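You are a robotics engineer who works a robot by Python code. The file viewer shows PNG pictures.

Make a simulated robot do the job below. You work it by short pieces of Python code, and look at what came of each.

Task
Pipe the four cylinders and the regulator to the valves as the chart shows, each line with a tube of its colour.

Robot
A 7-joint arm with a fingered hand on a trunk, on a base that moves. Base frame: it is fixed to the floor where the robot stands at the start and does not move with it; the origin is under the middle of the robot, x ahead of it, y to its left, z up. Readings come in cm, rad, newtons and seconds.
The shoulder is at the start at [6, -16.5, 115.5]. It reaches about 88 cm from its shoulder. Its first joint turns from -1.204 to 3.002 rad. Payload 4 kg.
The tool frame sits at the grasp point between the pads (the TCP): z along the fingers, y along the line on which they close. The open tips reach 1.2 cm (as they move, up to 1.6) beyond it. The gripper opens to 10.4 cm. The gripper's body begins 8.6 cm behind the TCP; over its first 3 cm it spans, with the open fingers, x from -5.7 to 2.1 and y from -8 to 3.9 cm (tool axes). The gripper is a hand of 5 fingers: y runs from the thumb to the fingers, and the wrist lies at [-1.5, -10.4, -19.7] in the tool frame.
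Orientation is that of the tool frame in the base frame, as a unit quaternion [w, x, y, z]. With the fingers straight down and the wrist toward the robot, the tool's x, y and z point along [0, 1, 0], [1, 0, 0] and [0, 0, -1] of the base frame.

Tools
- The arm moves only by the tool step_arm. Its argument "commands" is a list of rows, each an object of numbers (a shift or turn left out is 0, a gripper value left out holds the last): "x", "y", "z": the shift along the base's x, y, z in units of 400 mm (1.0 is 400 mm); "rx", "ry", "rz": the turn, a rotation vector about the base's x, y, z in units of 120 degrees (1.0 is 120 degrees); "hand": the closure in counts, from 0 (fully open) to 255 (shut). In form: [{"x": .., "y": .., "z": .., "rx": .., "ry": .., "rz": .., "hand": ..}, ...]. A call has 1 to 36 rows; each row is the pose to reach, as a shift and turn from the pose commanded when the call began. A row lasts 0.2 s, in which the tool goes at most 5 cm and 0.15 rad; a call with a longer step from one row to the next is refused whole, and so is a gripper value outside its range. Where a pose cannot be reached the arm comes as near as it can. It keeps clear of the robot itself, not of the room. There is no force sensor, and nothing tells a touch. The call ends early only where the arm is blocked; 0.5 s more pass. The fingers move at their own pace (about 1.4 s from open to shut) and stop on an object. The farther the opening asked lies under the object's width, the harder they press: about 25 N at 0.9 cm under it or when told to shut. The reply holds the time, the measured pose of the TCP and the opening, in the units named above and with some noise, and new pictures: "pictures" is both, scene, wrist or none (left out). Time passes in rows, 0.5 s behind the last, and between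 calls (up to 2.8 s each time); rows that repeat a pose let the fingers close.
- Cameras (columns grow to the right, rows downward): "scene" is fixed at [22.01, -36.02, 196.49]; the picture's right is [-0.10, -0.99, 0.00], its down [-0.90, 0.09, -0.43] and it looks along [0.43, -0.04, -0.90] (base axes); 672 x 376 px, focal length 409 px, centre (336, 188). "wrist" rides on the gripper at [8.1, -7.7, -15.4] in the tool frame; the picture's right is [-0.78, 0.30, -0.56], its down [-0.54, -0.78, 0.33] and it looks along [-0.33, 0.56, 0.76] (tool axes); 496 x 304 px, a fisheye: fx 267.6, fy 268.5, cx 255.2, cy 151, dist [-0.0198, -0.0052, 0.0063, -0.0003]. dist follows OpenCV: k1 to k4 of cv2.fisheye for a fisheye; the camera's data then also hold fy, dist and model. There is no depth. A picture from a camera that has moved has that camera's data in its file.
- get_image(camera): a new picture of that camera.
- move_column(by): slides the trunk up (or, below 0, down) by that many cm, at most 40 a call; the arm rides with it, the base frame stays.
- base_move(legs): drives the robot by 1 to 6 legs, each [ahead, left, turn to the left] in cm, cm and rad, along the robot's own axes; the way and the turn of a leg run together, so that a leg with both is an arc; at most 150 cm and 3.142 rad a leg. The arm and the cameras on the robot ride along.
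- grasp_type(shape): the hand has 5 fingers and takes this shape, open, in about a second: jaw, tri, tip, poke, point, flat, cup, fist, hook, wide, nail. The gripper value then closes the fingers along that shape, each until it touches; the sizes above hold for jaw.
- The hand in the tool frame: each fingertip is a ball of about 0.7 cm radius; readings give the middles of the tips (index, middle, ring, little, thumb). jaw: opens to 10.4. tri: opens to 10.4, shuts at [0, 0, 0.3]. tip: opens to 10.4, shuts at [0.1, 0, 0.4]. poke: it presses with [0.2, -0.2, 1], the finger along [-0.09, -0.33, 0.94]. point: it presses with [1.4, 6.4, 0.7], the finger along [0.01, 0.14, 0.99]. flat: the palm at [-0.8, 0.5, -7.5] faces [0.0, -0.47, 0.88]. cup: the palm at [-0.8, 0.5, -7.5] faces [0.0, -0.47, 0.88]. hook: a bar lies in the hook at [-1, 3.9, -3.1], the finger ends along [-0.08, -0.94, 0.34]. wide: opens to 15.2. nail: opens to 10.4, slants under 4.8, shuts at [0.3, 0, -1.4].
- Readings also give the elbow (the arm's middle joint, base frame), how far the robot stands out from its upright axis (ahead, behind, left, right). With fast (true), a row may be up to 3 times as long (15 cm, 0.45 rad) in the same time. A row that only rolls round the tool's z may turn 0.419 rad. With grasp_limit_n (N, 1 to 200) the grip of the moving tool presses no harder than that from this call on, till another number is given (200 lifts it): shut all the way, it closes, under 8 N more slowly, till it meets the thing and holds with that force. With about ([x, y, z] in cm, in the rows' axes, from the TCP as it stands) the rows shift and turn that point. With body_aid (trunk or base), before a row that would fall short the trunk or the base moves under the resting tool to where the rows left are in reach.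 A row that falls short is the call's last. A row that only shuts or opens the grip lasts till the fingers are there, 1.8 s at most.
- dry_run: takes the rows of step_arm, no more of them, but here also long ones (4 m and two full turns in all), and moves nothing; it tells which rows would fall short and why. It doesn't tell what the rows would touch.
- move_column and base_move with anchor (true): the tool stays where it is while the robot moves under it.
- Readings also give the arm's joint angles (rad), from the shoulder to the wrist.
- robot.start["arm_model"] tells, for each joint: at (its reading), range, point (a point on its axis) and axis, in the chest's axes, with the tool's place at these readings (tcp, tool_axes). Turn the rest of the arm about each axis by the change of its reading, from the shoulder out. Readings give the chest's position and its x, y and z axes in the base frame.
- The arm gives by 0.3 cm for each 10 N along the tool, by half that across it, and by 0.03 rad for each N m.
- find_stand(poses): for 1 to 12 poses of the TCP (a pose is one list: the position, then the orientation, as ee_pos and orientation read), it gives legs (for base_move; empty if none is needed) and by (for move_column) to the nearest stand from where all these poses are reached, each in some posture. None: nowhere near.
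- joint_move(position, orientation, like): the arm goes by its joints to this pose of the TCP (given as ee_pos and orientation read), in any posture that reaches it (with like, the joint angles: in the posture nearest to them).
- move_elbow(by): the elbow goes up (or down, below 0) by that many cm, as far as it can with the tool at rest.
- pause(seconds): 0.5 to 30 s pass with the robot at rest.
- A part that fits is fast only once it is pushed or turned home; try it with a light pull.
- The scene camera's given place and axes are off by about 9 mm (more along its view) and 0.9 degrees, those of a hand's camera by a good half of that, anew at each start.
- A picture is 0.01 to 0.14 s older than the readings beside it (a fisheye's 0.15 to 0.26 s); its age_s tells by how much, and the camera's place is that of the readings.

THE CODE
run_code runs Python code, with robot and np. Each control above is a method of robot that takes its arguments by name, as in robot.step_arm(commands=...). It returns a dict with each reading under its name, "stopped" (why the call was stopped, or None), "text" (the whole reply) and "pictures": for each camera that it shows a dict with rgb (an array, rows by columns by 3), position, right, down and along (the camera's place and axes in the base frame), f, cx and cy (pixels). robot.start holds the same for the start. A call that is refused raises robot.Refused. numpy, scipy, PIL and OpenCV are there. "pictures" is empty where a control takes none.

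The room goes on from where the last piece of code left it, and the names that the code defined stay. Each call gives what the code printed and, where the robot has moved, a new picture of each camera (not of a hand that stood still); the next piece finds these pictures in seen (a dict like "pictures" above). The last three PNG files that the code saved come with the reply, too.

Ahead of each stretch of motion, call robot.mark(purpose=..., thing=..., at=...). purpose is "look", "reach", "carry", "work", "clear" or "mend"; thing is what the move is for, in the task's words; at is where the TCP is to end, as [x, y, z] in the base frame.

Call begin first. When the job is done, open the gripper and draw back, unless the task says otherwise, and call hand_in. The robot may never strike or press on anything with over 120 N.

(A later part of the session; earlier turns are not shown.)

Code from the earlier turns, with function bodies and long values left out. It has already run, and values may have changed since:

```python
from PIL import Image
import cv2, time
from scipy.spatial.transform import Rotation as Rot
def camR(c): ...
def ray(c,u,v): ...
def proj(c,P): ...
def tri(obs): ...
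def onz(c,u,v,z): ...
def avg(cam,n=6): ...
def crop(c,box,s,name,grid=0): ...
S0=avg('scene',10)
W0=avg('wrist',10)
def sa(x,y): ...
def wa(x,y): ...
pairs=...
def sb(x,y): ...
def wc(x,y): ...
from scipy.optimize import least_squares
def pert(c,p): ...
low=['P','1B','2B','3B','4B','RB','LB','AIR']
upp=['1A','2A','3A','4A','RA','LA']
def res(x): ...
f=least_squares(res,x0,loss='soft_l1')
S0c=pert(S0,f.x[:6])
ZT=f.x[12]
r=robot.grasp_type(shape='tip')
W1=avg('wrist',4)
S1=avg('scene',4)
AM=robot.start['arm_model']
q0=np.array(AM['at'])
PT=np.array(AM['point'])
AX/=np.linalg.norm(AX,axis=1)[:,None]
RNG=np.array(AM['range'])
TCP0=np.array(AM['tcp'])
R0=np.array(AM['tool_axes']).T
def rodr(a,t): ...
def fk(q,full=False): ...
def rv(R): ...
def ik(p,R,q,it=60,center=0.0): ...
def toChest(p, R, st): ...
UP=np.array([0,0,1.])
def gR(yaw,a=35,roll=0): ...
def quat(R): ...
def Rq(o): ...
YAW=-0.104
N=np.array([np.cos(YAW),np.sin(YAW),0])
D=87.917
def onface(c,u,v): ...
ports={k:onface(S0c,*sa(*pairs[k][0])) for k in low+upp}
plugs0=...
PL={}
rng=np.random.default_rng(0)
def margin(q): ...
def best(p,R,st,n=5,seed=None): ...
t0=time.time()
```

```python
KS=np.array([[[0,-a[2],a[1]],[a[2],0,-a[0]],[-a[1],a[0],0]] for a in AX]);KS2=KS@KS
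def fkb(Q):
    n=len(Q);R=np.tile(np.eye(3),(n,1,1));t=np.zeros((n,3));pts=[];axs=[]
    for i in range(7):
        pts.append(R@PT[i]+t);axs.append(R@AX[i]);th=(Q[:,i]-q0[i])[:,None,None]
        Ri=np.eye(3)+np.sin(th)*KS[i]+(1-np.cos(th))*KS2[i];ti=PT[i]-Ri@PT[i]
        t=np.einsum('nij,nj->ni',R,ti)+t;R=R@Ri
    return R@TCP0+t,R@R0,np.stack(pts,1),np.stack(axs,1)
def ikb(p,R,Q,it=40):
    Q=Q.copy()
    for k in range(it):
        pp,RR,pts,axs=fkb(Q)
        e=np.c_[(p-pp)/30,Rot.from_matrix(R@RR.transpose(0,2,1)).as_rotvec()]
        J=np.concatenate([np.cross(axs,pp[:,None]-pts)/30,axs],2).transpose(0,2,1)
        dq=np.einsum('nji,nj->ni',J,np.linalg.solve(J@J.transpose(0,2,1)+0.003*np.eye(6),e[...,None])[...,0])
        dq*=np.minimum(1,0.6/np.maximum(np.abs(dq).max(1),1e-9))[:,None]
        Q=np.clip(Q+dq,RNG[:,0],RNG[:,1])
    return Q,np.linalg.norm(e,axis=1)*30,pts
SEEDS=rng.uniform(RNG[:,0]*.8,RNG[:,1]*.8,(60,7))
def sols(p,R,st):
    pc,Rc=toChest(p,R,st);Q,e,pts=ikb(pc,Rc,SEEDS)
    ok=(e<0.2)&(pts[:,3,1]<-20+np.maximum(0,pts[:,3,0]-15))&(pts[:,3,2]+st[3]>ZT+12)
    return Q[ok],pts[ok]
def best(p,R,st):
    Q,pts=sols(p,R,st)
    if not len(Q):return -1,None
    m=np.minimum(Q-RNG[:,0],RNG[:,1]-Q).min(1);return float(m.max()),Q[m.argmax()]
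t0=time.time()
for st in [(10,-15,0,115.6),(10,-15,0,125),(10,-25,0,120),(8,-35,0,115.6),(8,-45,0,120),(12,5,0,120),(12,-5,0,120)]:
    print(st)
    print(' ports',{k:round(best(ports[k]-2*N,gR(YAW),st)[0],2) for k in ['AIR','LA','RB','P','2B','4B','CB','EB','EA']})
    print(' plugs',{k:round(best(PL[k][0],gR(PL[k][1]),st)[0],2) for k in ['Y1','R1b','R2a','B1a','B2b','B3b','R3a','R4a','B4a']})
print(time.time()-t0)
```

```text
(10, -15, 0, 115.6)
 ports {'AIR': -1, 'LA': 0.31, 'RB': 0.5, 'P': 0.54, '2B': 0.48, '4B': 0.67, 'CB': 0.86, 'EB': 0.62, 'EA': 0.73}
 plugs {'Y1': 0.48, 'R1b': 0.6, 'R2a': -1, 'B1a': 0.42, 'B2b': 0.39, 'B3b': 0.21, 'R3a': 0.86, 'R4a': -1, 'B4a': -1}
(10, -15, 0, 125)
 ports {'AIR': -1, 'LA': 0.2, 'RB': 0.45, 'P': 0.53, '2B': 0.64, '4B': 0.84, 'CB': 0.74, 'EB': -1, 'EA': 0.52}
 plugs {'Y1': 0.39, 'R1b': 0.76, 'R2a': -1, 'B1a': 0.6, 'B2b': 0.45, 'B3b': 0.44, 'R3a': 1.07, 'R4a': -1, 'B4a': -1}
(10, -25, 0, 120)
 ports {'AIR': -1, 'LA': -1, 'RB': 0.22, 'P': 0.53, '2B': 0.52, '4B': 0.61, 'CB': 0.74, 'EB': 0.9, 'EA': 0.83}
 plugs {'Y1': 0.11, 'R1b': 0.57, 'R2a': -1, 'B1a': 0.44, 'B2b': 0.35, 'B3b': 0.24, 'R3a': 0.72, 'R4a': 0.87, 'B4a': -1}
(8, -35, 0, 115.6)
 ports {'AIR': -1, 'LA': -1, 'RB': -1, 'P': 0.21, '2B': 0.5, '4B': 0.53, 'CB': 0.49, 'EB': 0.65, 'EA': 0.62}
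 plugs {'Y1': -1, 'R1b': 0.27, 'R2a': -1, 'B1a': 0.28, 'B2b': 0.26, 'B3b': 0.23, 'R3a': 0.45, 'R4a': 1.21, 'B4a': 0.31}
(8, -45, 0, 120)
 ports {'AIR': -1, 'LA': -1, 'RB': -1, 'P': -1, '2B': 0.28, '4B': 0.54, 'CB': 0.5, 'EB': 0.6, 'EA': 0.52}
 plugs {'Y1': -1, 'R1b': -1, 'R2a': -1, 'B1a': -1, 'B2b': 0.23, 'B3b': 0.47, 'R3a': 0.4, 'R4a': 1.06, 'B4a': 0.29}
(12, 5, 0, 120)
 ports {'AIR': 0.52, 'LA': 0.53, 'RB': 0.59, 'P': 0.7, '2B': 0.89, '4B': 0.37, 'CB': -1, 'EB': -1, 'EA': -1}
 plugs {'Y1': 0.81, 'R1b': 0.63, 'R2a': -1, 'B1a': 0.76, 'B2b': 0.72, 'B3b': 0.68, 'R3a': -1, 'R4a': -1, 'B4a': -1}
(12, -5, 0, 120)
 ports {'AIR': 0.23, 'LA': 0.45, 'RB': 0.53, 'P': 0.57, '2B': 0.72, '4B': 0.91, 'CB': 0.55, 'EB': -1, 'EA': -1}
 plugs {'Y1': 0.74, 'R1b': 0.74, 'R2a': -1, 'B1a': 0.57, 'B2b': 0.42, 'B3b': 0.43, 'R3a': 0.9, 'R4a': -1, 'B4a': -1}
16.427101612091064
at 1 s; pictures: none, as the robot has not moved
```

```python
LOG=[];VIEWS={'W0':W0}
class St: pass
G=St();G.hand=0
def sync(r):
    G.r=r;G.p=np.array(r['ee_pos'],float);G.R=Rq(r['orientation'])
def stand():
    r=G.r;return (*r['robot x, y, heading'],r['chest position'][2])
def brief(r):
    print('t',r['t'],'pos',r['ee_pos'],'gap',r['finger_gap'],'stopped',r['stopped'],'q',r['joint angles'],'base',r['robot x, y, heading'],'chestz',r['chest position'][2])
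def mkpath(wps,v=4.0,w=0.125,blend=4.0,p0=None,R0_=None,ease=True):
    P=[G.p if p0 is None else p0]+[np.array(a[0],float) for a in wps];Rs=[G.R if R0_ is None else R0_]+[a[1] for a in wps]
    pts=[P[0]];rots=[Rs[0]];dt=0.05
    for i in range(len(P)-1):
        dr=rv(Rs[i+1]@Rs[i].T);vv=wps[i][2] if len(wps[i])>2 else v
        T=max(np.linalg.norm(P[i+1]-P[i])/vv,np.linalg.norm(dr)/w,dt);n=int(np.ceil(T/dt))
        for k in range(1,n+1):
            pts.append(P[i]+(P[i+1]-P[i])*k/n);rots.append(Rot.from_rotvec(dr*k/n).as_matrix()@Rs[i])
    pts=np.array(pts);qs=Rot.from_matrix(np.array(rots)).as_quat()
    for i in range(1,len(qs)):
        if qs[i]@qs[i-1]<0:qs[i]*=-1
    X=np.c_[pts,qs];m=int(1.6/dt) if ease else 1   # moving average: rounds the corners, eases the ends
    X=np.r_[np.tile(X[0],(m-1,1)),X,np.tile(X[-1],(m-1,1))]
    X=np.stack([np.convolve(X[:,j],np.ones(m)/m,'valid') for j in range(7)],1)
    n=max(1,int(np.ceil((len(X)-1)*dt)));idx=np.linspace(0,len(X)-1,n+1)[1:]
    Y=np.stack([np.interp(idx,np.arange(len(X)),X[:,j]) for j in range(7)],1)
    return [(y[:3],Rot.from_quat(y[3:]).as_matrix()) for y in Y]
def torows(path,hand=None):
    rows=[]
    for i,(p,R) in enumerate(path):
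        s=(p-G.p)/40;t=rv(R@G.R.T)/(2*np.pi/3)
        d=dict(zip(['x','y','z','rx','ry','rz'],map(float,np.r_[s,t])))
        if hand is not None:
            h=hand[i] if isinstance(hand,(list,np.ndarray)) else hand
            d['hand']=int(h)
        rows.append(d)
    return rows
def dry(wps,**k):
    path=mkpath(wps,**k)
    if len(path)>36: path=[path[int(round(i))] for i in np.linspace(0,len(path)-1,36)]
    r=robot.dry_run(commands=torows(path));print(len(path),'rows:',r['text']);return r
def runpath(path,hand=None,quiet=False,**kw):
    while path:
        part,path=path[:36],path[36:]
        r=robot.step_arm(commands=torows(part,hand),**kw)
        G.p,G.R=part[-1];G.r=r;LOG.append(r)
        e=np.array(r['ee_pos'])-G.p;er=np.linalg.norm(rv(Rq(r['orientation'])@G.R.T))
        if r['stopped'] or np.linalg.norm(e)>1.0 or er>0.06:
            print('!!',r['text']);sync(r);return False
    if not quiet: brief(r);print('  err',e,round(er,3))
    return True
def go(wps,hand=None,quiet=False,v=4.0,w=0.125,ease=True,**kw):
    return runpath(mkpath(wps,v=v,w=w,ease=ease),hand,quiet,**kw)
robot.mark(purpose="reach",thing="yellow tube, first end",at=[52,6,82])
r=robot.base_move(legs=[[12,1,0]]);print(r['text']);sync(r)
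VIEWS['W2']=avg('wrist',4)
py,yy=PL['Y1']
dry([(py+[0,0,12],gR(yy)),(py,gR(yy))])
crop(VIEWS['W2'],(0,0,496,304),3,'a.png')
```

```text
t: 2.7
ee_pos: [44.35, -40.03, 126.39]
orientation: [-0.002, 0.708, 0.706, 0.0]
finger_gap: 10.38
shape: tip
fingertips: [[0.12, 5.83, 0.16], [-0.9, -0.27, -4.62], [-2.5, -0.62, -5.57], [-3.58, -0.74, -6.22], [-0.09, -5.99, 0.23]]
joint angles: [0.105, 1.635, 0.958, 1.85, 1.749, -1.953, 0.356]
elbow: [18.66, -49.42, 119.24]
trunk travel left (down, up): [-65.0, 26.0]
robot x, y, heading: [11.63, 1.06, -0.003]
stands out: [39.4, 24.0, 24.0, 57.0]
chest position: [11.84, 0.38, 115.55]
chest axes: [[1.0, -0.0019, -0.0012], [0.0019, 1.0, 0.004], [0.0012, -0.004, 1.0]]
19 rows: would fall short: row 15, 16, 17, 18, 19 (row 15: joint 1, 2 at its end (1 is at the shoulder); short by 2.9 cm and 0.07 rad; another posture of the arm reaches the last pose; with body_aid the robot looks for a place from which the rows are in reach)
fingertips at the last pose, as now bent (base frame): [[52.5, 12.2, 81.6], [55.4, 5.7, 85.0], [57.1, 5.1, 84.8], [58.4, 4.9, 84.7], [51.2, 0.5, 81.5]]
at 3 s; pictures: scene, wrist, a.png
```

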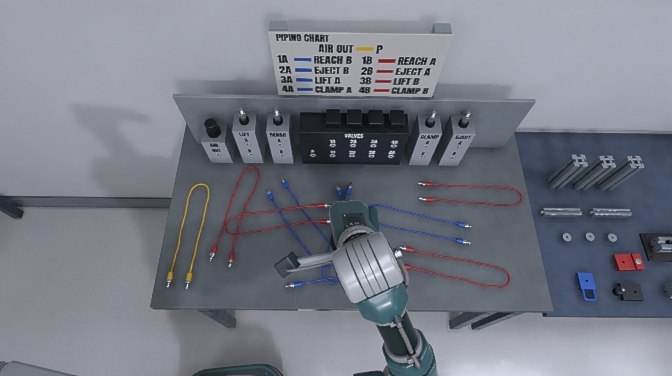

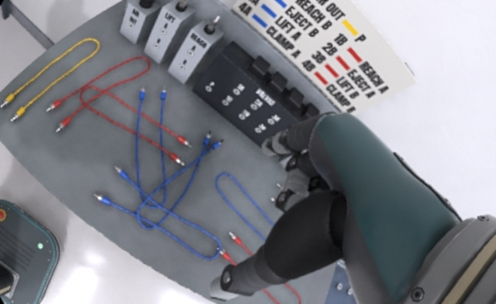

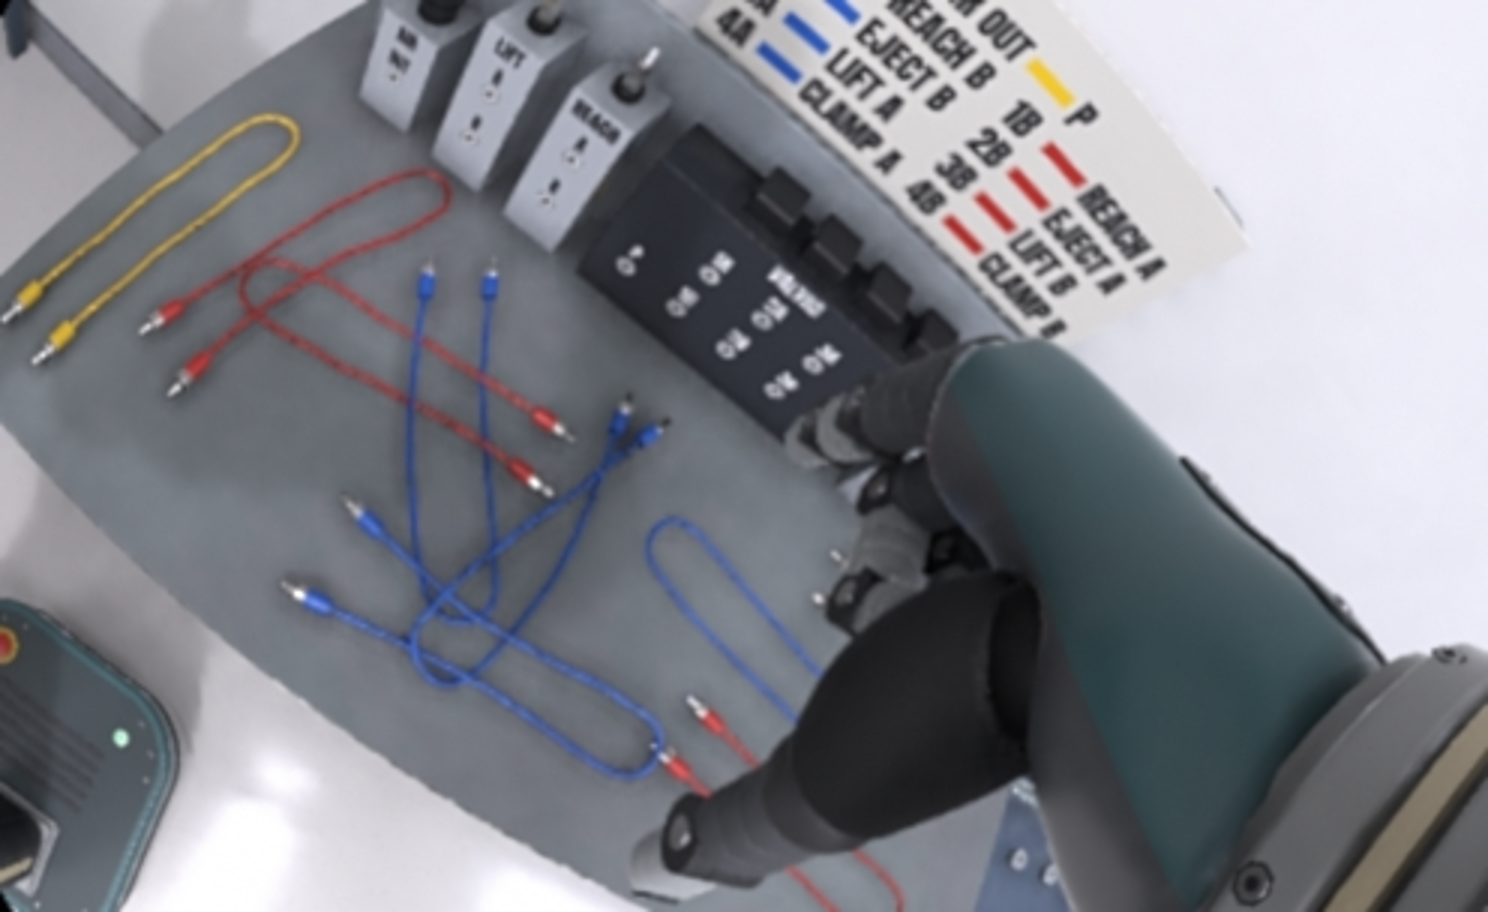

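```python
SEEDS=rng.uniform(RNG[:,0]*.9,RNG[:,1]*.9,(150,7))
def show(p,R,st=None,n=10):
    Q,pts=sols(p,R,st or stand())
    if not len(Q): print('  none');return
    m=np.minimum(Q-RNG[:,0],RNG[:,1]-Q).min(1);keep=[]
    for i in np.argsort(-m):
        if all(np.abs(Q[i]-Q[j]).max()>0.5 for j in keep):keep.append(i)
    for i in keep[:n]:print('  ',Q[i],round(m[i],2),'elbow',pts[i,3])
print('Y1');show(py,gR(yy))
print('Y1 above');show(py+[0,0,10],gR(yy))
print('AIR');show(ports['AIR']-2*N,gR(YAW))
print('P');show(ports['P']-2*N,gR(YAW))
print('R1b');show(PL['R1b'][0],gR(PL['R1b'][1]))
print('B3a');show(PL['B3a'][0],gR(PL['B3a'][1]))
```

```text
Y1
   [ 1.14  0.53 -1.51  1.52  2.06 -1.11 -0.52] 0.8 elbow [ 33.53 -31.62 -12.37]
   [ 1.48  0.48 -2.01  1.52 -0.62  0.87  2.37] 0.56 elbow [ 36.75 -30.03  -3.57]
   [ 0.77  0.41 -0.93  1.52  1.65 -1.47 -0.41] 0.54 elbow [ 28.89 -28.16 -21.96]
   [ 1.11  0.53 -1.47  1.52 -1.11  1.13  2.63] 0.37 elbow [ 33.24 -31.56 -13.06]
   [ 1.49  0.47 -2.03  1.52  2.54 -0.86 -0.79] 0.32 elbow [ 36.85 -29.88  -3.23]
   [ 1.75  0.28 -2.46  1.52  0.02  0.76  1.93] 0.1 elbow [ 38.69 -24.24   4.32]
Y1 above
   [ 1.26  0.57 -1.4   1.65  2.1  -1.2  -0.34] 0.76 elbow [ 34.27 -32.82  -8.53]
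   [ 1.73  0.51 -2.05  1.65 -0.48  0.9   2.44] 0.51 elbow [ 36.24 -31.     4.08]
   [ 0.9   0.43 -0.88  1.65  1.75 -1.55 -0.21] 0.46 elbow [ 31.54 -28.77 -18.41]
   [ 1.32  0.58 -1.49  1.65 -0.98  1.16  2.77] 0.23 elbow [ 34.62 -32.99  -6.9 ]
   [ 1.71  0.52 -2.03  1.65  2.63 -0.91 -0.68] 0.23 elbow [ 36.19 -31.24   3.52]
   [ 0.88  0.4  -0.84  1.65 -1.43  1.58  2.93] 0.07 elbow [ 31.24 -28.11 -19.25]
   [ 2.04  0.24 -2.57  1.65  0.24  0.85  1.9 ] 0.0 elbow [ 36.31 -22.99  13.75]
AIR
   [ 1.46  0.05 -1.89  0.84 -2.26  1.54 -0.32] 0.45 elbow [ 39.68 -15.9   -4.36]
   [ 1.23  0.06 -1.34  0.84  0.34 -1.68  2.63] 0.33 elbow [ 38.18 -16.23 -10.82]
   [ 1.01 -0.06 -0.75  0.84 -0.27 -1.69  2.36] 0.32 elbow [ 35.42 -12.53 -16.58]
   [ 0.92 -0.23 -0.31  0.84  2.41  1.59 -0.96] 0.17 elbow [ 33.21  -7.72 -18.53]
   [ 0.9  -0.3  -0.14  0.84 -0.9  -1.53  2.12] 0.1 elbow [ 32.46  -5.65 -18.58]
   [ 1.23  0.06 -1.33  0.84 -2.81  1.68 -0.52] 0.06 elbow [ 38.15 -16.21 -10.92]
   [ 1.69 -0.12 -2.57  0.84 -1.6   1.25 -0.21] 0.0 elbow [ 39.48 -10.7    2.28]
P
   [ 1.08  0.71 -1.16  1.23  0.34 -1.46  2.4 ] 0.54 elbow [ 30.07 -36.94 -11.73]
   [ 1.58  0.7  -2.05  1.23 -2.32  1.24 -0.4 ] 0.52 elbow [ 33.04 -36.61  -0.58]
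   [ 0.76  0.42 -0.37  1.23 -0.21 -1.49  1.98] 0.51 elbow [ 28.8  -29.4  -21.33]
   [ 1.38  0.75 -1.69  1.23  0.63 -1.35  2.61] 0.39 elbow [ 31.69 -37.69  -5.07]
   [ 0.79 -0.13  0.49  1.23 -0.93 -1.17  1.47] 0.27 elbow [ 31.23 -12.68 -22.47]
   [ 0.8  -0.15  0.53  1.23  2.19  1.15 -1.69] 0.25 elbow [ 31.43 -12.03 -22.14]
   [ 1.21  0.74 -1.39  1.23 -2.66  1.42 -0.64] 0.2 elbow [ 30.75 -37.62  -8.73]
   [ 1.75 -0.25  2.42  1.23 -0.21  0.24 -0.85] 0.14 elbow [38.92 -9.01  4.66]
   [ 1.68 -0.32  2.25  1.23  0.36  0.25 -1.28] 0.09 elbow [38.65 -6.94  2.34]
   [ 1.78  0.56 -2.49  1.23  1.07 -1.06  2.88] 0.08 elbow [ 34.99 -33.14   4.72]
R1b
   [ 1.34  0.79 -1.78  1.38 -0.75  1.23  2.2 ] 0.78 elbow [ 30.4  -38.91  -6.  ]
   [ 1.08  0.79 -1.35  1.38  2.14 -1.38 -0.81] 0.63 elbow [ 28.37 -38.91 -11.42]
   [ 0.93  0.75 -1.1   1.38 -1.16  1.49  2.39] 0.52 elbow [ 27.26 -38.05 -14.76]
   [ 1.41  0.78 -1.9   1.38  2.48 -1.19 -0.99] 0.39 elbow [ 31.01 -38.6   -4.5 ]
   [ 0.76  0.66 -0.79  1.38  1.79 -1.65 -0.7 ] 0.36 elbow [ 25.99 -35.87 -19.01]
   [ 0.66  0.57 -0.58  1.38 -1.49  1.77  2.46] 0.24 elbow [ 25.27 -33.49 -21.86]
   [ 1.67  0.66 -2.35  1.38 -0.29  1.08  1.92] 0.21 elbow [ 33.64 -35.77   1.4 ]
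   [ 1.7  -0.33  2.42  1.38  1.37  1.67  1.01] 0.08 elbow [38.47 -6.38  2.71]
B3a
   [-0.43  0.81  0.39  1.99  1.31 -0.94  0.3 ] 0.52 elbow [ -1.96 -41.37 -21.3 ]
   [-0.45  1.81 -0.38  1.99  1.38  0.14  0.89] 0.52 elbow [ 10.7  -49.25   5.87]
   [-0.24  1.72 -0.53  1.99  0.85  0.05  1.37] 0.52 elbow [  8.56 -49.78   3.81]
   [ 0.13  1.67 -0.84  1.99  2.22 -0.05 -0.05] 0.52 elbow [  7.01 -50.01   2.11]
   [ 0.69  1.64 -1.36  1.99  1.86 -0.1   0.28] 0.52 elbow [  5.94 -50.08   0.81]
   [-0.12  1.7  -0.62  1.99  0.07  0.03  2.12] 0.52 elbow [  7.88 -49.9    3.09]
   [-0.31  1.74 -0.47  1.99 -2.02 -0.07 -2.03] 0.52 elbow [  9.12 -49.66   4.38]
   [-0.04  1.68 -0.69  1.99 -0.43  0.03  2.61] 0.39 elbow [  7.55 -49.95   2.72]
   [-0.78  1.28  0.35  1.99  1.52 -0.42  0.43] 0.37 elbow [  0.78 -48.81  -7.64]
   [-0.19  1.71 -0.56  1.99 -2.53 -0.04 -1.55] 0.33 elbow [  8.28 -49.83   3.52]
at 3 s; pictures: none, as the robot has not moved
```

```python
pm=np.array([51,-13,105.]);Rm=gR(np.radians(110),22)
show(pm,Rm,n=14)
pc,Rc=toChest(pm,Rm,stand())
for seed in ([0.6,1.0,-0.8,2.0,1.6,-1.2,0.3],[0.4,0.9,-0.5,2.0,1.6,-1.2,0.3]):
    print(ik(pc,Rc,seed))
```

```text
[-0.87  1.72  1.11  2.35  1.71 -0.93  0.72] 0.16 elbow [ 11.8  -49.35   3.97]
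   [-0.16  1.98  0.26  2.35  1.9  -0.62  0.61] 0.16 elbow [ 10.   -47.01  13.62]
   [ 0.6   0.9  -0.06  2.35  1.44 -1.67  0.73] 0.16 elbow [ 19.52 -42.72 -16.15]
   [ 0.94  1.34 -0.61  2.35  1.61 -1.18  0.75] 0.16 elbow [ 14.01 -48.9   -3.65]
   [-0.07  2.32  0.02  2.35  2.45 -0.31  0.16] 0.16 elbow [  9.55 -40.92  23.02]
   [ 2.38  1.41 -2.15  2.35  1.72 -0.91  0.72] 0.16 elbow [ 11.65 -49.3    4.59]
   [-0.87  1.72  1.11  2.35 -1.43  0.93 -2.42] 0.16 elbow [ 11.8  -49.35   3.98]
   [-0.23  1.9   0.36  2.35 -1.3   0.7  -2.49] 0.16 elbow [ 10.35 -47.92  11.17]
   [ 0.61  0.97 -0.1   2.35 -1.67  1.6  -2.4 ] 0.16 elbow [ 18.63 -44.04 -14.56]
   [ 0.95  1.34 -0.62  2.35 -1.53  1.18 -2.39] 0.16 elbow [ 13.98 -48.92  -3.55]
   [ 1.62  1.43 -1.34  2.35 -1.47  1.03 -2.4 ] 0.16 elbow [ 12.6  -49.42   0.96]
   [ 2.16  1.42 -1.92  2.35 -1.44  0.95 -2.41] 0.16 elbow [ 11.94 -49.38   3.42]
   [-0.08  2.48 -0.06  2.35 -0.06  0.25  2.7 ] 0.08 elbow [  9.94 -36.88  26.69]
   [-0.07  2.3   0.03  2.35 -0.75  0.32 -2.94] 0.06 elbow [  9.53 -41.33  22.58]
(array([ 0.85,  1.31, -0.5 ,  2.35,  1.6 , -1.23,  0.75]), np.float64(1.1458517301378606e-05))
(array([ 0.7 ,  1.19, -0.29,  2.35,  1.55, -1.36,  0.75]), np.float64(1.588173417533559e-05))
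at 3 s; pictures: none, as the robot has not moved
```

```python
pm=np.array([54,-11,104.]);Rm=gR(np.radians(112),24)
pc,Rc=toChest(pm,Rm,stand());ql,e=ik(pc,Rc,[1.0,1.2,-0.8,2.2,1.6,-1.2,0.6]);print(ql,e)
r=robot.joint_move(position=pm.tolist(),orientation=quat(Rm),like=ql.tolist());print(r['text']);G.r=r;G.p=pm;G.R=Rm
VIEWS['W3']=avg('wrist',4)
crop(VIEWS['W3'],(0,0,496,304),3,'a.png')
dry([(py+[0,0,8],gR(yy)),(py,gR(yy))])
```

```text
[ 1.04  1.23 -0.75  2.26  1.57 -1.17  0.72] 1.979123931217336e-05
t: 6.8
ee_pos: [53.91, -10.93, 103.89]
orientation: [-0.174, 0.547, 0.811, 0.114]
finger_gap: 10.38
shape: tip
fingertips: [[0.12, 5.83, 0.16], [-0.9, -0.27, -4.62], [-2.5, -0.62, -5.57], [-3.58, -0.74, -6.22], [-0.09, -5.99, 0.23]]
joint angles: [1.007, 1.215, -0.716, 2.272, 1.553, -1.19, 0.742]
elbow: [29.47, -46.92, 110.17]
trunk travel left (down, up): [-65.0, 26.0]
robot x, y, heading: [11.66, 1.06, -0.003]
stands out: [48.6, 24.0, 24.0, 55.9]
chest position: [11.93, 0.55, 115.69]
chest axes: [[1.0, -0.002, -0.0017], [0.0021, 1.0, 0.0032], [0.0017, -0.0032, 1.0]]
13 rows: every row is in reach
fingertips at the last pose, as now bent (base frame): [[52.7, 12.0, 81.6], [55.6, 5.5, 85.0], [57.3, 4.9, 84.7], [58.6, 4.6, 84.7], [51.4, 0.3, 81.5]]
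at 7 s; pictures: scene, wrist, a.png
```

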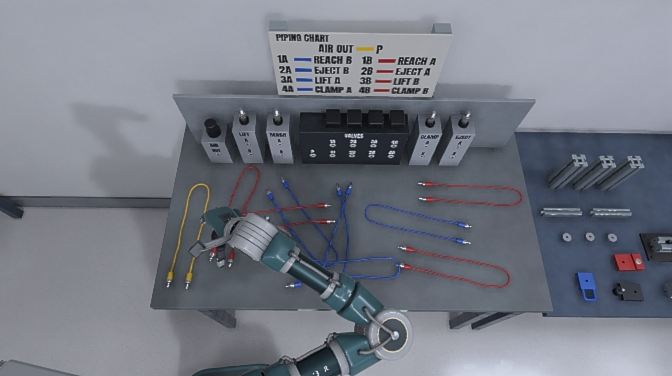

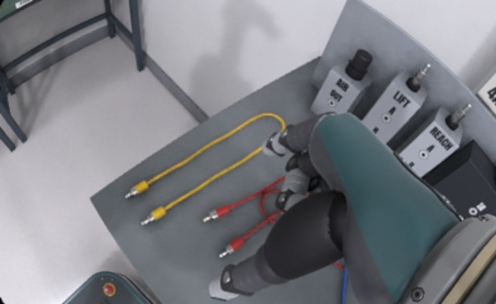

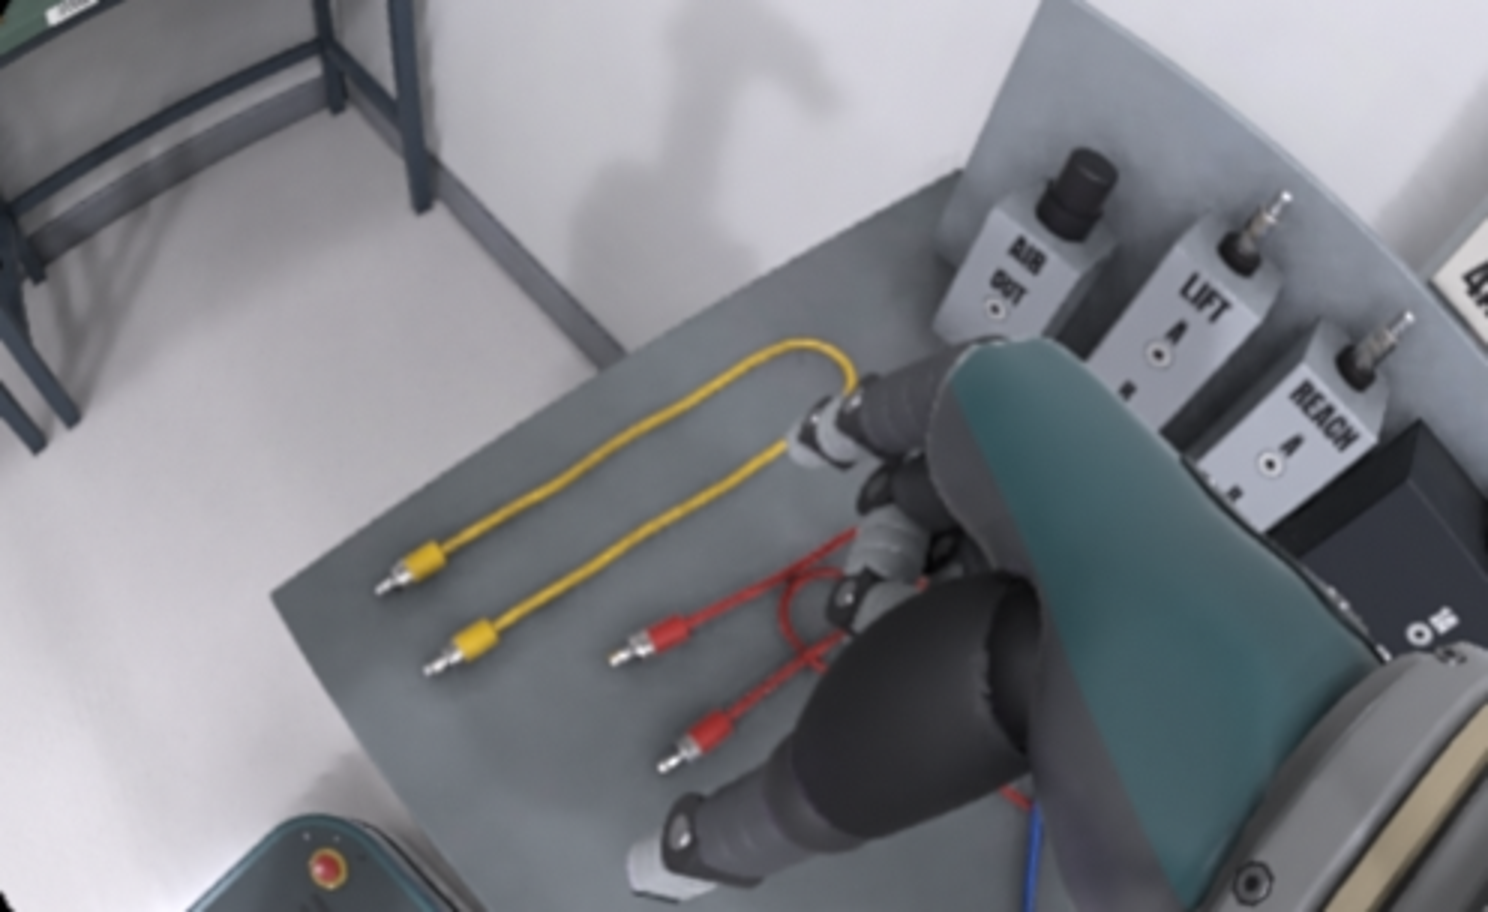

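```python
go([(py+[0,0,6.5],gR(yy))],hand=172);print(G.r['fingertips'])
VIEWS['W4']=avg('wrist',4)
crop(VIEWS['W4'],(0,0,496,304),3,'a.png')
```

```text
t 9.5 pos [52.1, 6.18, 88.2] gap 3.25 stopped None q [0.941, 0.483, -1.047, 1.635, 1.803, -1.408, -0.288] base [11.66, 1.06, -0.003] chestz 115.54
  err [-0.13 -0.02  0.03] 0.004
[[-0.02, 2.41, 0.38], [-0.9, -0.27, -4.62], [-2.5, -0.62, -5.57], [-3.67, -0.77, -6.29], [-0.02, -2.44, 0.22]]
at 9 s; pictures: scene, wrist, a.png
```

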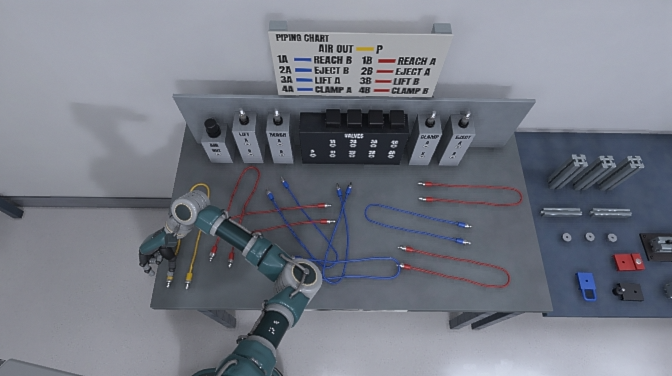

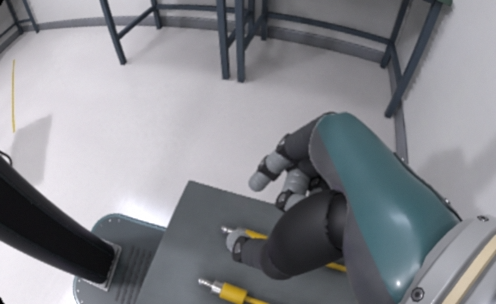

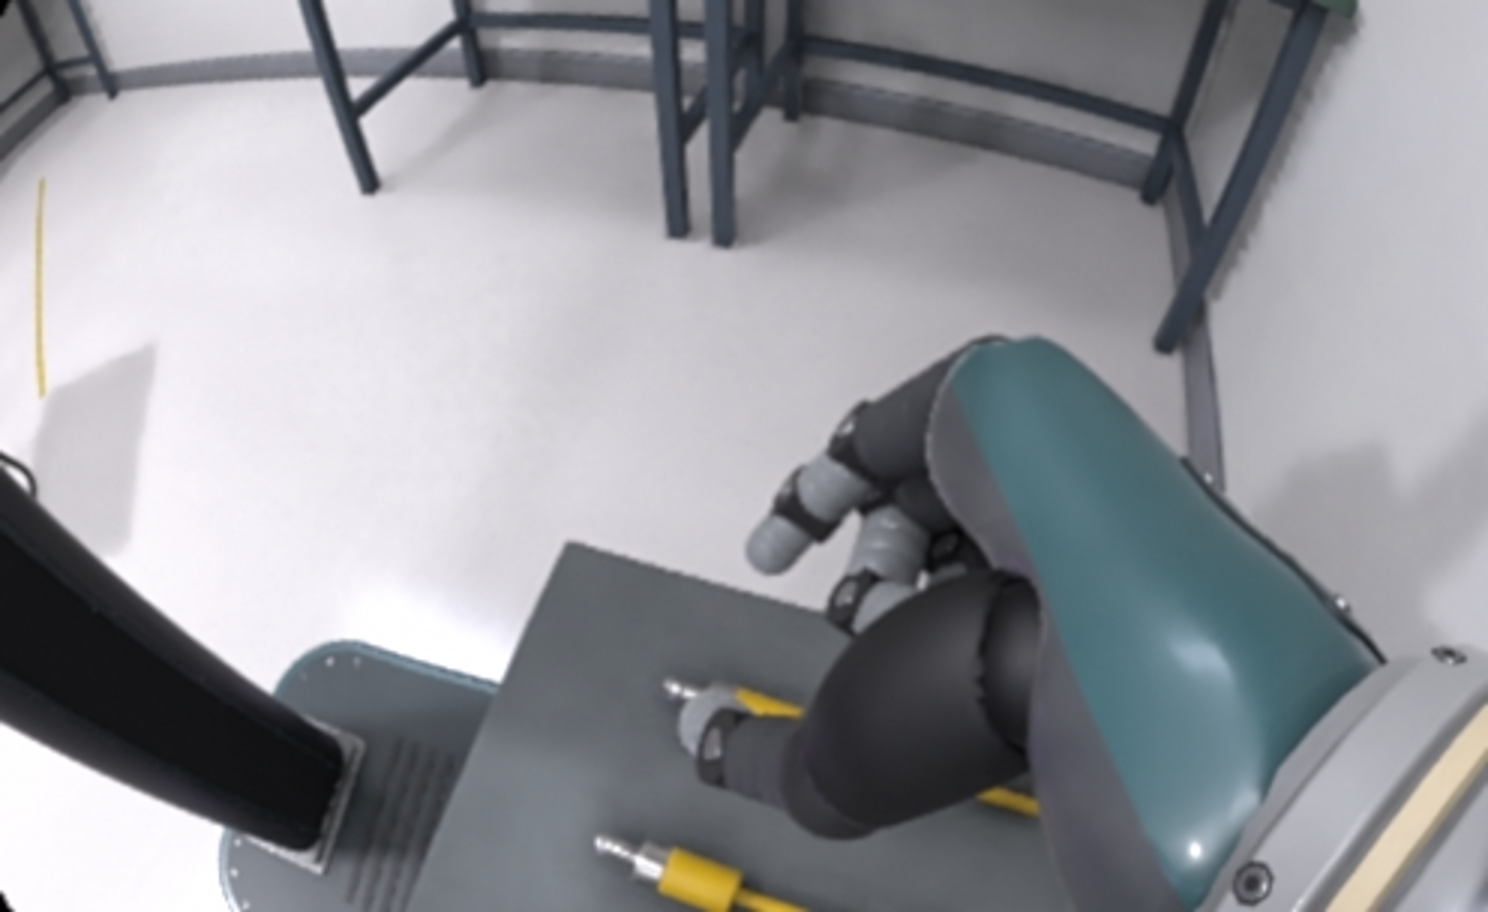

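```python
from PIL import ImageDraw
from scipy import ndimage as ndi
VIEWS['S0']=S0
def colscore(rgb,col):
    a=rgb.astype(float);r,g,b=a[...,0],a[...,1],a[...,2]
    return {'Y':(r+g)/2-b,'R':r-(g+b)/2,'B':b-(r+g)/2}[col]
def blob(c,uv,col,dist):
    # centre of a plug's coloured sleeve (tube removed by an opening)
    s=6;pxcm=c['f']/dist;h=int(2.4*pxcm+4);u0,v0=int(round(uv[0]))-h,int(round(uv[1]))-h
    sc=colscore(np.array(Image.fromarray(c['rgb']).crop((u0,v0,u0+2*h+1,v0+2*h+1)).resize((s*(2*h+1),)*2,Image.BICUBIC)),col)
    m=sc>0.5*(np.percentile(sc,99.5)+np.median(sc))
    k=max(3,int(0.95*pxcm*s));m=cv2.morphologyEx(m.astype(np.uint8),cv2.MORPH_OPEN,cv2.getStructuringElement(cv2.MORPH_ELLIPSE,(k|1,k|1)))
    L,n=ndi.label(m)
    if not n:return None
    cs=np.array(ndi.center_of_mass(m,L,range(1,n+1)))[:,::-1];cs=(cs+.5)/s-.5+[u0,v0]
    return cs[np.argmin(np.linalg.norm(cs-uv,axis=1))]
def overlay(c,pts,box,s,name=None,lines=()):
    im=crop(c,box,s,None);d=ImageDraw.Draw(im)
    T=lambda p:((p[0]-box[0]+.5)*s,(p[1]-box[1]+.5)*s)
    for p in pts:
        x,y=T(p);d.line([x-5,y,x+5,y],fill=(0,255,0));d.line([x,y-5,x,y+5],fill=(0,255,0))
    for l in lines: d.line([T(p) for p in l],fill=(0,255,0))
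    if name: im.save(name)
    return im
def rect(c,P,ex,ey,half=2.0,res=0.025):
    g=np.arange(-half,half+1e-9,res);X,Y=np.meshgrid(g,g)
    uv=proj(c,P+X[...,None]*ex+Y[...,None]*ey).astype(np.float32)
    return cv2.remap(c['rgb'],uv[...,0],uv[...,1],cv2.INTER_CUBIC)
LAT=np.array([np.sin(YAW),-np.cos(YAW),0])  # to the right
Wc=lambda c:pert(c,f.x[6:12])
ims=[]
for vn in ['W0','W2','W3']:
    ims.append(np.hstack([rect(Wc(VIEWS[vn]),ports[k],LAT,-UP,2.5) for k in ['AIR','LA','RA','RB','P','1A','1B','2A']]))
Image.fromarray(np.vstack(ims)).save('a.png')
crop(VIEWS['W4'],(170,160,320,304),8,'b.png')
```

```text
at 9 s; pictures: a.png, b.png
```

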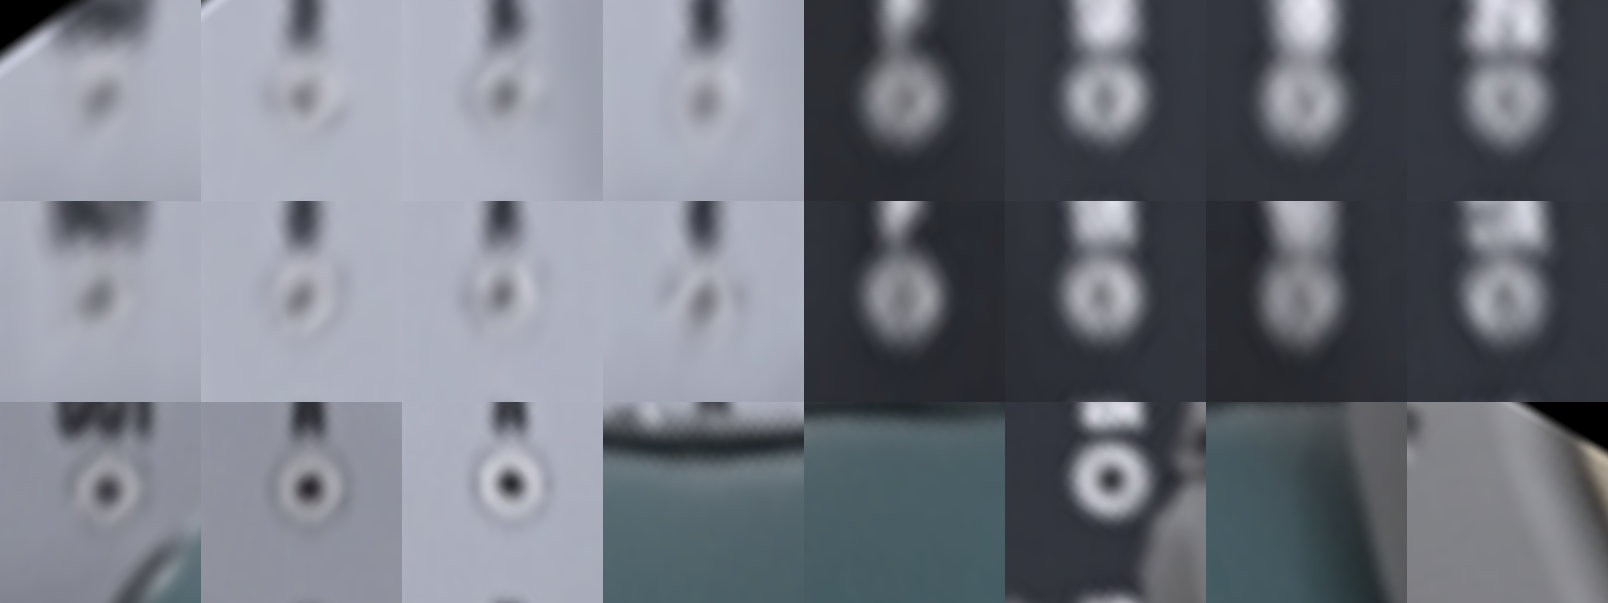

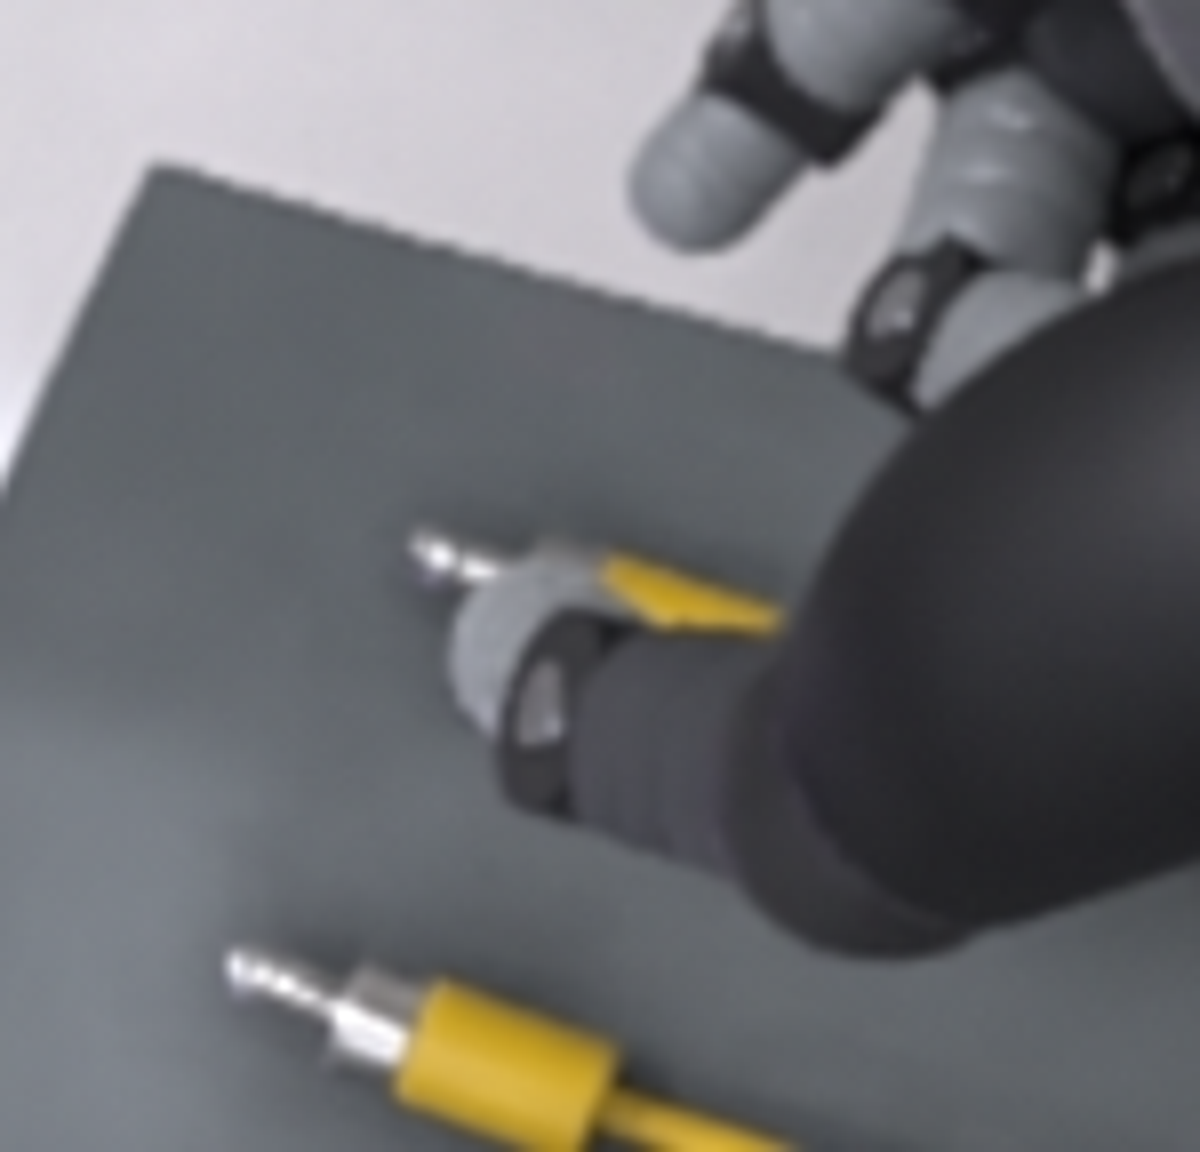

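```python
OBS=[]  # (view, name, uv, sigma)
def portfind(c,P,search=0.7):
    im=rect(c,P,LAT,-UP,2.0).astype(float).mean(2)
    g=np.arange(-0.8,0.801,0.025);X,Y=np.meshgrid(g,g);r=np.hypot(X,Y)
    k=np.exp(-(r/0.25)**2/2);k/=k.sum();k2=np.exp(-((r-0.58)/0.12)**2/2);k2/=k2.sum()
    s=cv2.filter2D(im,-1,k2-k);n=int(search/0.025);sub=s[80-n:81+n,80-n:81+n]
    j,i=np.unravel_index(sub.argmax(),sub.shape);dx,dy=(i-n)*.025,(j-n)*.025
    return proj(c,P+dx*LAT-dy*UP),sub.max(),(dx,dy)
for vn,ks,sg in [('W0',['AIR','LA','LB','RA','RB','P','1A','1B','2A','2B','3A','3B','4A','4B'],.35),('W2',['AIR','LA','LB','RA','RB','P','1A','1B','2A','2B','3A','3B'],.35),('W3',['AIR','LA','RA','1A'],.2)]:
    for k in ks:
        uv,sc,dd=portfind(Wc(VIEWS[vn]),ports[k]);OBS.append((vn,k,uv,sg))
for k in ports:
    uv,sc,dd=portfind(S0c,ports[k],0.5);OBS.append(('S0',k,uv,.35))
for vn,ks in [('S0',list(PL)),('W0',['Y1','Y2','R1a','R1b','R2a','R2b','B1a','B1b','B2a','B2b','B3a','B3b','R3a','R3b','R4a']),('W2',['Y1','Y2','R1a','R1b','R2a','R2b','B1a','B1b','B2a','B2b','B3a','B3b','R3a','R3b']),('W3',['Y1','Y2','R1a','R1b'])]:
    c=S0c if vn=='S0' else Wc(VIEWS[vn])
    for k in ks:
        uv=blob(c,proj(c,PL[k][0]),k[0],np.linalg.norm(PL[k][0]-c['position']))
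        if uv is not None:OBS.append((vn,k,uv,.4))
w4=lambda x,y:np.array([170+x/8-.5,160+y/8-.5])
OBS+=[('W4','Y2',w4(508,1072),.6),('W4','corner',w4(152,158),.5),('W3','corner',np.array(wc(271,596)),.5),('W0','corner',np.array(wc(20,238)),.6),('S0','corner',np.array(sb(5,790)),.6),
('W4','Y1t',w4(412,546),.7),('W4','Y2t',w4(228,964),.7),('W3','Y1t',np.array(wc(377,591)),.7),('W3','Y2t',np.array(wc(425,671)),.7)]
TOOLOBS=[(np.array([-0.02,2.41,0.38]),w4(697,184))]
CAMP=np.array([8.1,-7.7,-15.4])
r=robot.get_image(camera='wrist');print(r.keys())
c=VIEWS['W4'];Rt=Rq(G.r['orientation']);print((c['position']-np.array(G.r['ee_pos']))@Rt,(Rt.T@camR(c)).round(4).T.tolist())
c=VIEWS['W3'];print([ (v['position']) for v in [robot.get_image(camera='wrist')['pictures']['wrist'] for _ in range(4)]])
```

```text
dict_keys(['stopped', 'text', 'taken', 'pictures'])
[  8.15  -7.64 -15.36] [[-0.7759, 0.2975, -0.5564], [-0.5353, -0.7771, 0.331], [-0.3339, 0.5546, 0.7622]]
[array([ 53.38,  -1.69, 105.44]), array([ 53.38,  -1.69, 105.44]), array([ 53.38,  -1.69, 105.44]), array([ 53.38,  -1.69, 105.44])]
at 9 s; pictures: none, as the robot has not moved
```

```python
CAMR=Rot.from_matrix(np.array([[-0.7759,0.2975,-0.5564],[-0.5353,-0.7771,0.331],[-0.3339,0.5546,0.7622]]).T).as_matrix()
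def toolcam(c):
    d=dict(c);d['position']=CAMP.copy();d['right'],d['down'],d['along']=CAMR.T;return d
low=['P','1B','2B','3B','4B','RB','LB','AIR','CB','EB'];upp=['1A','2A','3A','4A','RA','LA','CA','EA']
VSTAND={'W0':0};CAL={'s':f.x[:6].copy(),'w':f.x[6:12].copy(),'g':f.x[12:17].copy()}
PTS={k:v.copy() for k,v in ports.items()};PTS.update({k:v[0].copy() for k,v in PL.items()})
RS=0.72
def shiftcam(c,p):
    c=dict(c);Rz=rodr([0,0,1],p[2]);o=np.array([70,-35,0])
    c['position']=o+Rz@(c['position']-o)+[p[0],p[1],0]
    for k in('right','down','along'):c[k]=Rz@c[k]
    return c
def BA(refstand=1,verbose=True):
    names=sorted({o[1] for o in OBS});vs=sorted({o[0] for o in OBS if o[0][0]=='W'});sts=sorted({VSTAND.get(v,1) for v in vs}-{refstand})
    for n in names:
        if n not in PTS:
            o=[o for o in OBS if o[1]==n][0];PTS[n]=onz(Wc(VIEWS[o[0]]) if o[0][0]=='W' else S0c,*o[2],ZT)
    byv={}
    for v,n,uv,sg in OBS: byv.setdefault(v,[]).append((names.index(n),uv,sg))
    byv={v:(np.array([a[0] for a in l]),np.array([a[1] for a in l]),np.array([a[2] for a in l])[:,None]) for v,l in byv.items()}
    i1=17+3*len(sts);i2=i1+6*len(vs)
    isl=np.array([n in low for n in names]);isu=np.array([n in upp for n in names]);isc=np.array([n=='corner' for n in names]);ist=np.array([n.endswith('t') for n in names]);isp=~(isl|isu|isc|ist)
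    def res(x):
        zt,zl,zu,yaw,d=x[12:17];P=x[i2:].reshape(-1,3);n=np.array([np.cos(yaw),np.sin(yaw),0])
        r=[x[:3]/0.6,x[3:6]/0.009,x[6:9]/0.35,x[9:12]/0.005,(x[17:i1].reshape(-1,3)/[.3,.3,.004]).ravel(),(x[i1:i2].reshape(-1,6)/[.03,.03,.03,.0015,.0015,.0015]).ravel()]
        for v,(ii,uv,sg) in byv.items():
            if v[0]=='S':c=pert(VIEWS[v],x[:6])
            else:
                j=vs.index(v);c=pert(VIEWS[v],x[6:12]+x[i1+6*j:i1+6*j+6]);s=VSTAND.get(v,1)
                if s!=refstand:j=sts.index(s);c=shiftcam(c,x[17+3*j:20+3*j])
            r.append(((proj(c,P[ii])-uv)/sg).ravel())
        tc=pert(toolcam(W0),x[6:12])
        for p,uv in TOOLOBS:r.append((proj(tc,p)-uv)/1.0)
        r+=[(P[isl,2]-zl)/.02,(P[isu,2]-zu)/.02,(P[isl|isu]@n-d)/.03,(P[isc,2]-zt)/.03,(P[isp,2]-zt-RS)/.06,(P[ist,2]-zt-RS)/.2]
        return np.concatenate(r)
    x0=np.r_[CAL['s'],CAL['w'],CAL['g'],np.zeros(i2-17),np.array([PTS[n] for n in names]).ravel()]
    ff=least_squares(res,x0,loss='soft_l1',x_scale='jac',max_nfev=60);x=ff.x;sd=np.sqrt(np.diag(np.linalg.inv(ff.jac.T@ff.jac)))
    CAL['s'],CAL['w'],CAL['g']=x[:6],x[6:12],x[12:17]
    for n,p in zip(names,x[i2:].reshape(-1,3)):PTS[n]=p
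    if verbose:
        print('cost',round(ff.cost,1),'n',len(ff.fun)-len(x));
        for nm,a,b in[('scene',0,6),('wrist',6,12),('geo',12,17),('stands',17,i1)]:print(nm,x[a:b].round(3).tolist(),'+-',sd[a:b].round(3).tolist())
        print('views',{v:x[i1+6*j:i1+6*j+6].round(3).tolist() for j,v in list(enumerate(vs))[-4:]})
    setgeo();return ff
def setgeo():
    global ZT,YAW,N,LAT,D,S0c
    ZT=CAL['g'][0];YAW=CAL['g'][3];D=CAL['g'][4];N=np.array([np.cos(YAW),np.sin(YAW),0]);LAT=np.array([np.sin(YAW),-np.cos(YAW),0]);S0c=pert(S0,CAL['s'])
    for k in ports:ports[k]=PTS[k]
Wc=lambda c:pert(c,CAL['w'])
Sc=lambda c:pert(c,CAL['s'])
ff=BA()
for k in ['Y1','Y1t','Y2','Y2t','corner','P','AIR','1A','4B','EB']:print(k,PTS[k])
for v,n,uv,sg in OBS:
    c=Sc(VIEWS[v]) if v[0]=='S' else Wc(VIEWS[v]);e=proj(c,PTS[n])-uv
    if np.abs(e).max()>0.8 or v=='W4':print(v,n,e)
print(proj(Wc(toolcam(W0)),TOOLOBS[0][0])-TOOLOBS[0][1])
```

```text
cost 47.8 n 153
scene [-0.001, 0.532, 0.096, -0.0, 0.007, -0.016] +- [0.454, 0.533, 0.243, 0.005, 0.004, 0.003]
wrist [0.491, -0.649, 0.032, 0.001, -0.004, -0.001] +- [0.089, 0.105, 0.173, 0.003, 0.003, 0.002]
geo [82.491, 87.815, 93.781, -0.099, 87.86] +- [0.31, 0.36, 0.327, 0.003, 0.224]
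stands [0.093, -0.002, 0.002] +- [0.123, 0.135, 0.002]
views {'W0': [0.0, -0.001, 0.001, 0.0, 0.0, -0.0], 'W2': [0.0, 0.004, -0.002, -0.0, -0.0, -0.0], 'W3': [-0.001, -0.002, 0.004, 0.0, -0.0, 0.001], 'W4': [0.001, -0.001, -0.003, 0.0, -0.0, -0.0]}
Y1 [52.68  5.62 83.22]
Y1t [49.48  6.01 83.26]
Y2 [51.82  0.48 83.23]
Y2t [48.69  0.95 83.27]
corner [44.67 10.49 82.48]
P [ 84.72 -36.07  87.81]
AIR [87.56 -7.4  87.82]
1A [ 84.13 -42.01  93.78]
4B [ 82.38 -59.7   87.82]
EB [ 80.51 -78.54  87.81]
W0 3A [-2.95 -0.65]
W0 3B [-2.08  0.09]
W0 4B [0.1  1.82]
W2 3B [-2.33  0.16]
S0 3B [ 1.11 -0.37]
W4 Y2 [0.5  0.28]
W4 corner [-0.89  0.01]
W0 corner [ 0.82 -1.7 ]
S0 corner [-0.13 -1.16]
W4 Y1t [ 0.12 -0.12]
W4 Y2t [ 0.02 -0.27]
[ 0.09 -0.25]
at 9 s; pictures: none, as the robot has not moved
```

```python
OBS=[o for o in OBS if (o[0],o[1]) not in [('W0','3A'),('W0','3B'),('W0','4B'),('W2','3B'),('S0','3B'),('W0','corner')]]
OBS.append(('S0','3B',np.array(sa(1059,336)),.5))
T0=TOOLOBS;TOOLOBS=[];BA();TOOLOBS=T0;BA()
def ball(c,p,r):
    d=p-c['position'];d/=np.linalg.norm(d);a=np.cross(d,[.3,.5,.8]);a/=np.linalg.norm(a);b=np.cross(d,a);t=np.linspace(0,2*np.pi,30)
    return proj(c,p+r*(np.cos(t)[:,None]*a+np.sin(t)[:,None]*b))
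tc=Wc(toolcam(W0))
i1=overlay(VIEWS['W4'],[],(200,120,320,304),6,None,[ball(tc,np.array(p),.7) for p in G.r['fingertips']])
i2=overlay(VIEWS['W3'],[],(200,120,320,304),6,None,[ball(tc,np.array(p),.7) for p in [[0.12, 5.83, 0.16],[-0.09, -5.99, 0.23]]])
Image.fromarray(np.hstack([i1,i2])).save('a.png')
```

```text
cost 15.4 n 141
scene [0.139, 0.613, 0.19, -0.001, 0.008, -0.016] +- [0.495, 0.573, 0.313, 0.005, 0.004, 0.003]
wrist [0.425, -0.352, 0.209, 0.001, -0.003, -0.001] +- [0.155, 0.326, 0.292, 0.003, 0.003, 0.002]
geo [82.149, 87.468, 93.463, -0.099, 87.897] +- [0.606, 0.598, 0.56, 0.004, 0.32]
stands [0.046, 0.012, 0.002] +- [0.135, 0.138, 0.002]
views {'W0': [0.001, -0.001, -0.0, 0.0, 0.0, -0.0], 'W2': [-0.001, 0.003, -0.004, -0.0, -0.0, -0.0], 'W3': [0.004, -0.002, 0.008, 0.0, 0.0, 0.0], 'W4': [-0.002, -0.002, -0.002, 0.0, -0.0, -0.0]}
cost 15.9 n 143
scene [0.039, 0.486, 0.157, -0.001, 0.007, -0.016] +- [0.454, 0.524, 0.246, 0.004, 0.004, 0.003]
wrist [0.474, -0.647, -0.002, 0.001, -0.003, -0.001] +- [0.089, 0.105, 0.171, 0.003, 0.003, 0.002]
geo [82.594, 87.869, 93.851, -0.099, 87.844] +- [0.308, 0.357, 0.324, 0.003, 0.224]
stands [0.08, -0.003, 0.002] +- [0.123, 0.136, 0.002]
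views {'W0': [0.001, -0.001, -0.0, 0.0, 0.0, -0.0], 'W2': [0.0, 0.004, -0.003, -0.0, -0.0, -0.0], 'W3': [-0.0, -0.003, 0.006, 0.0, 0.0, 0.001], 'W4': [-0.0, 0.0, -0.003, -0.0, -0.0, -0.0]}
at 9 s; pictures: a.png
```

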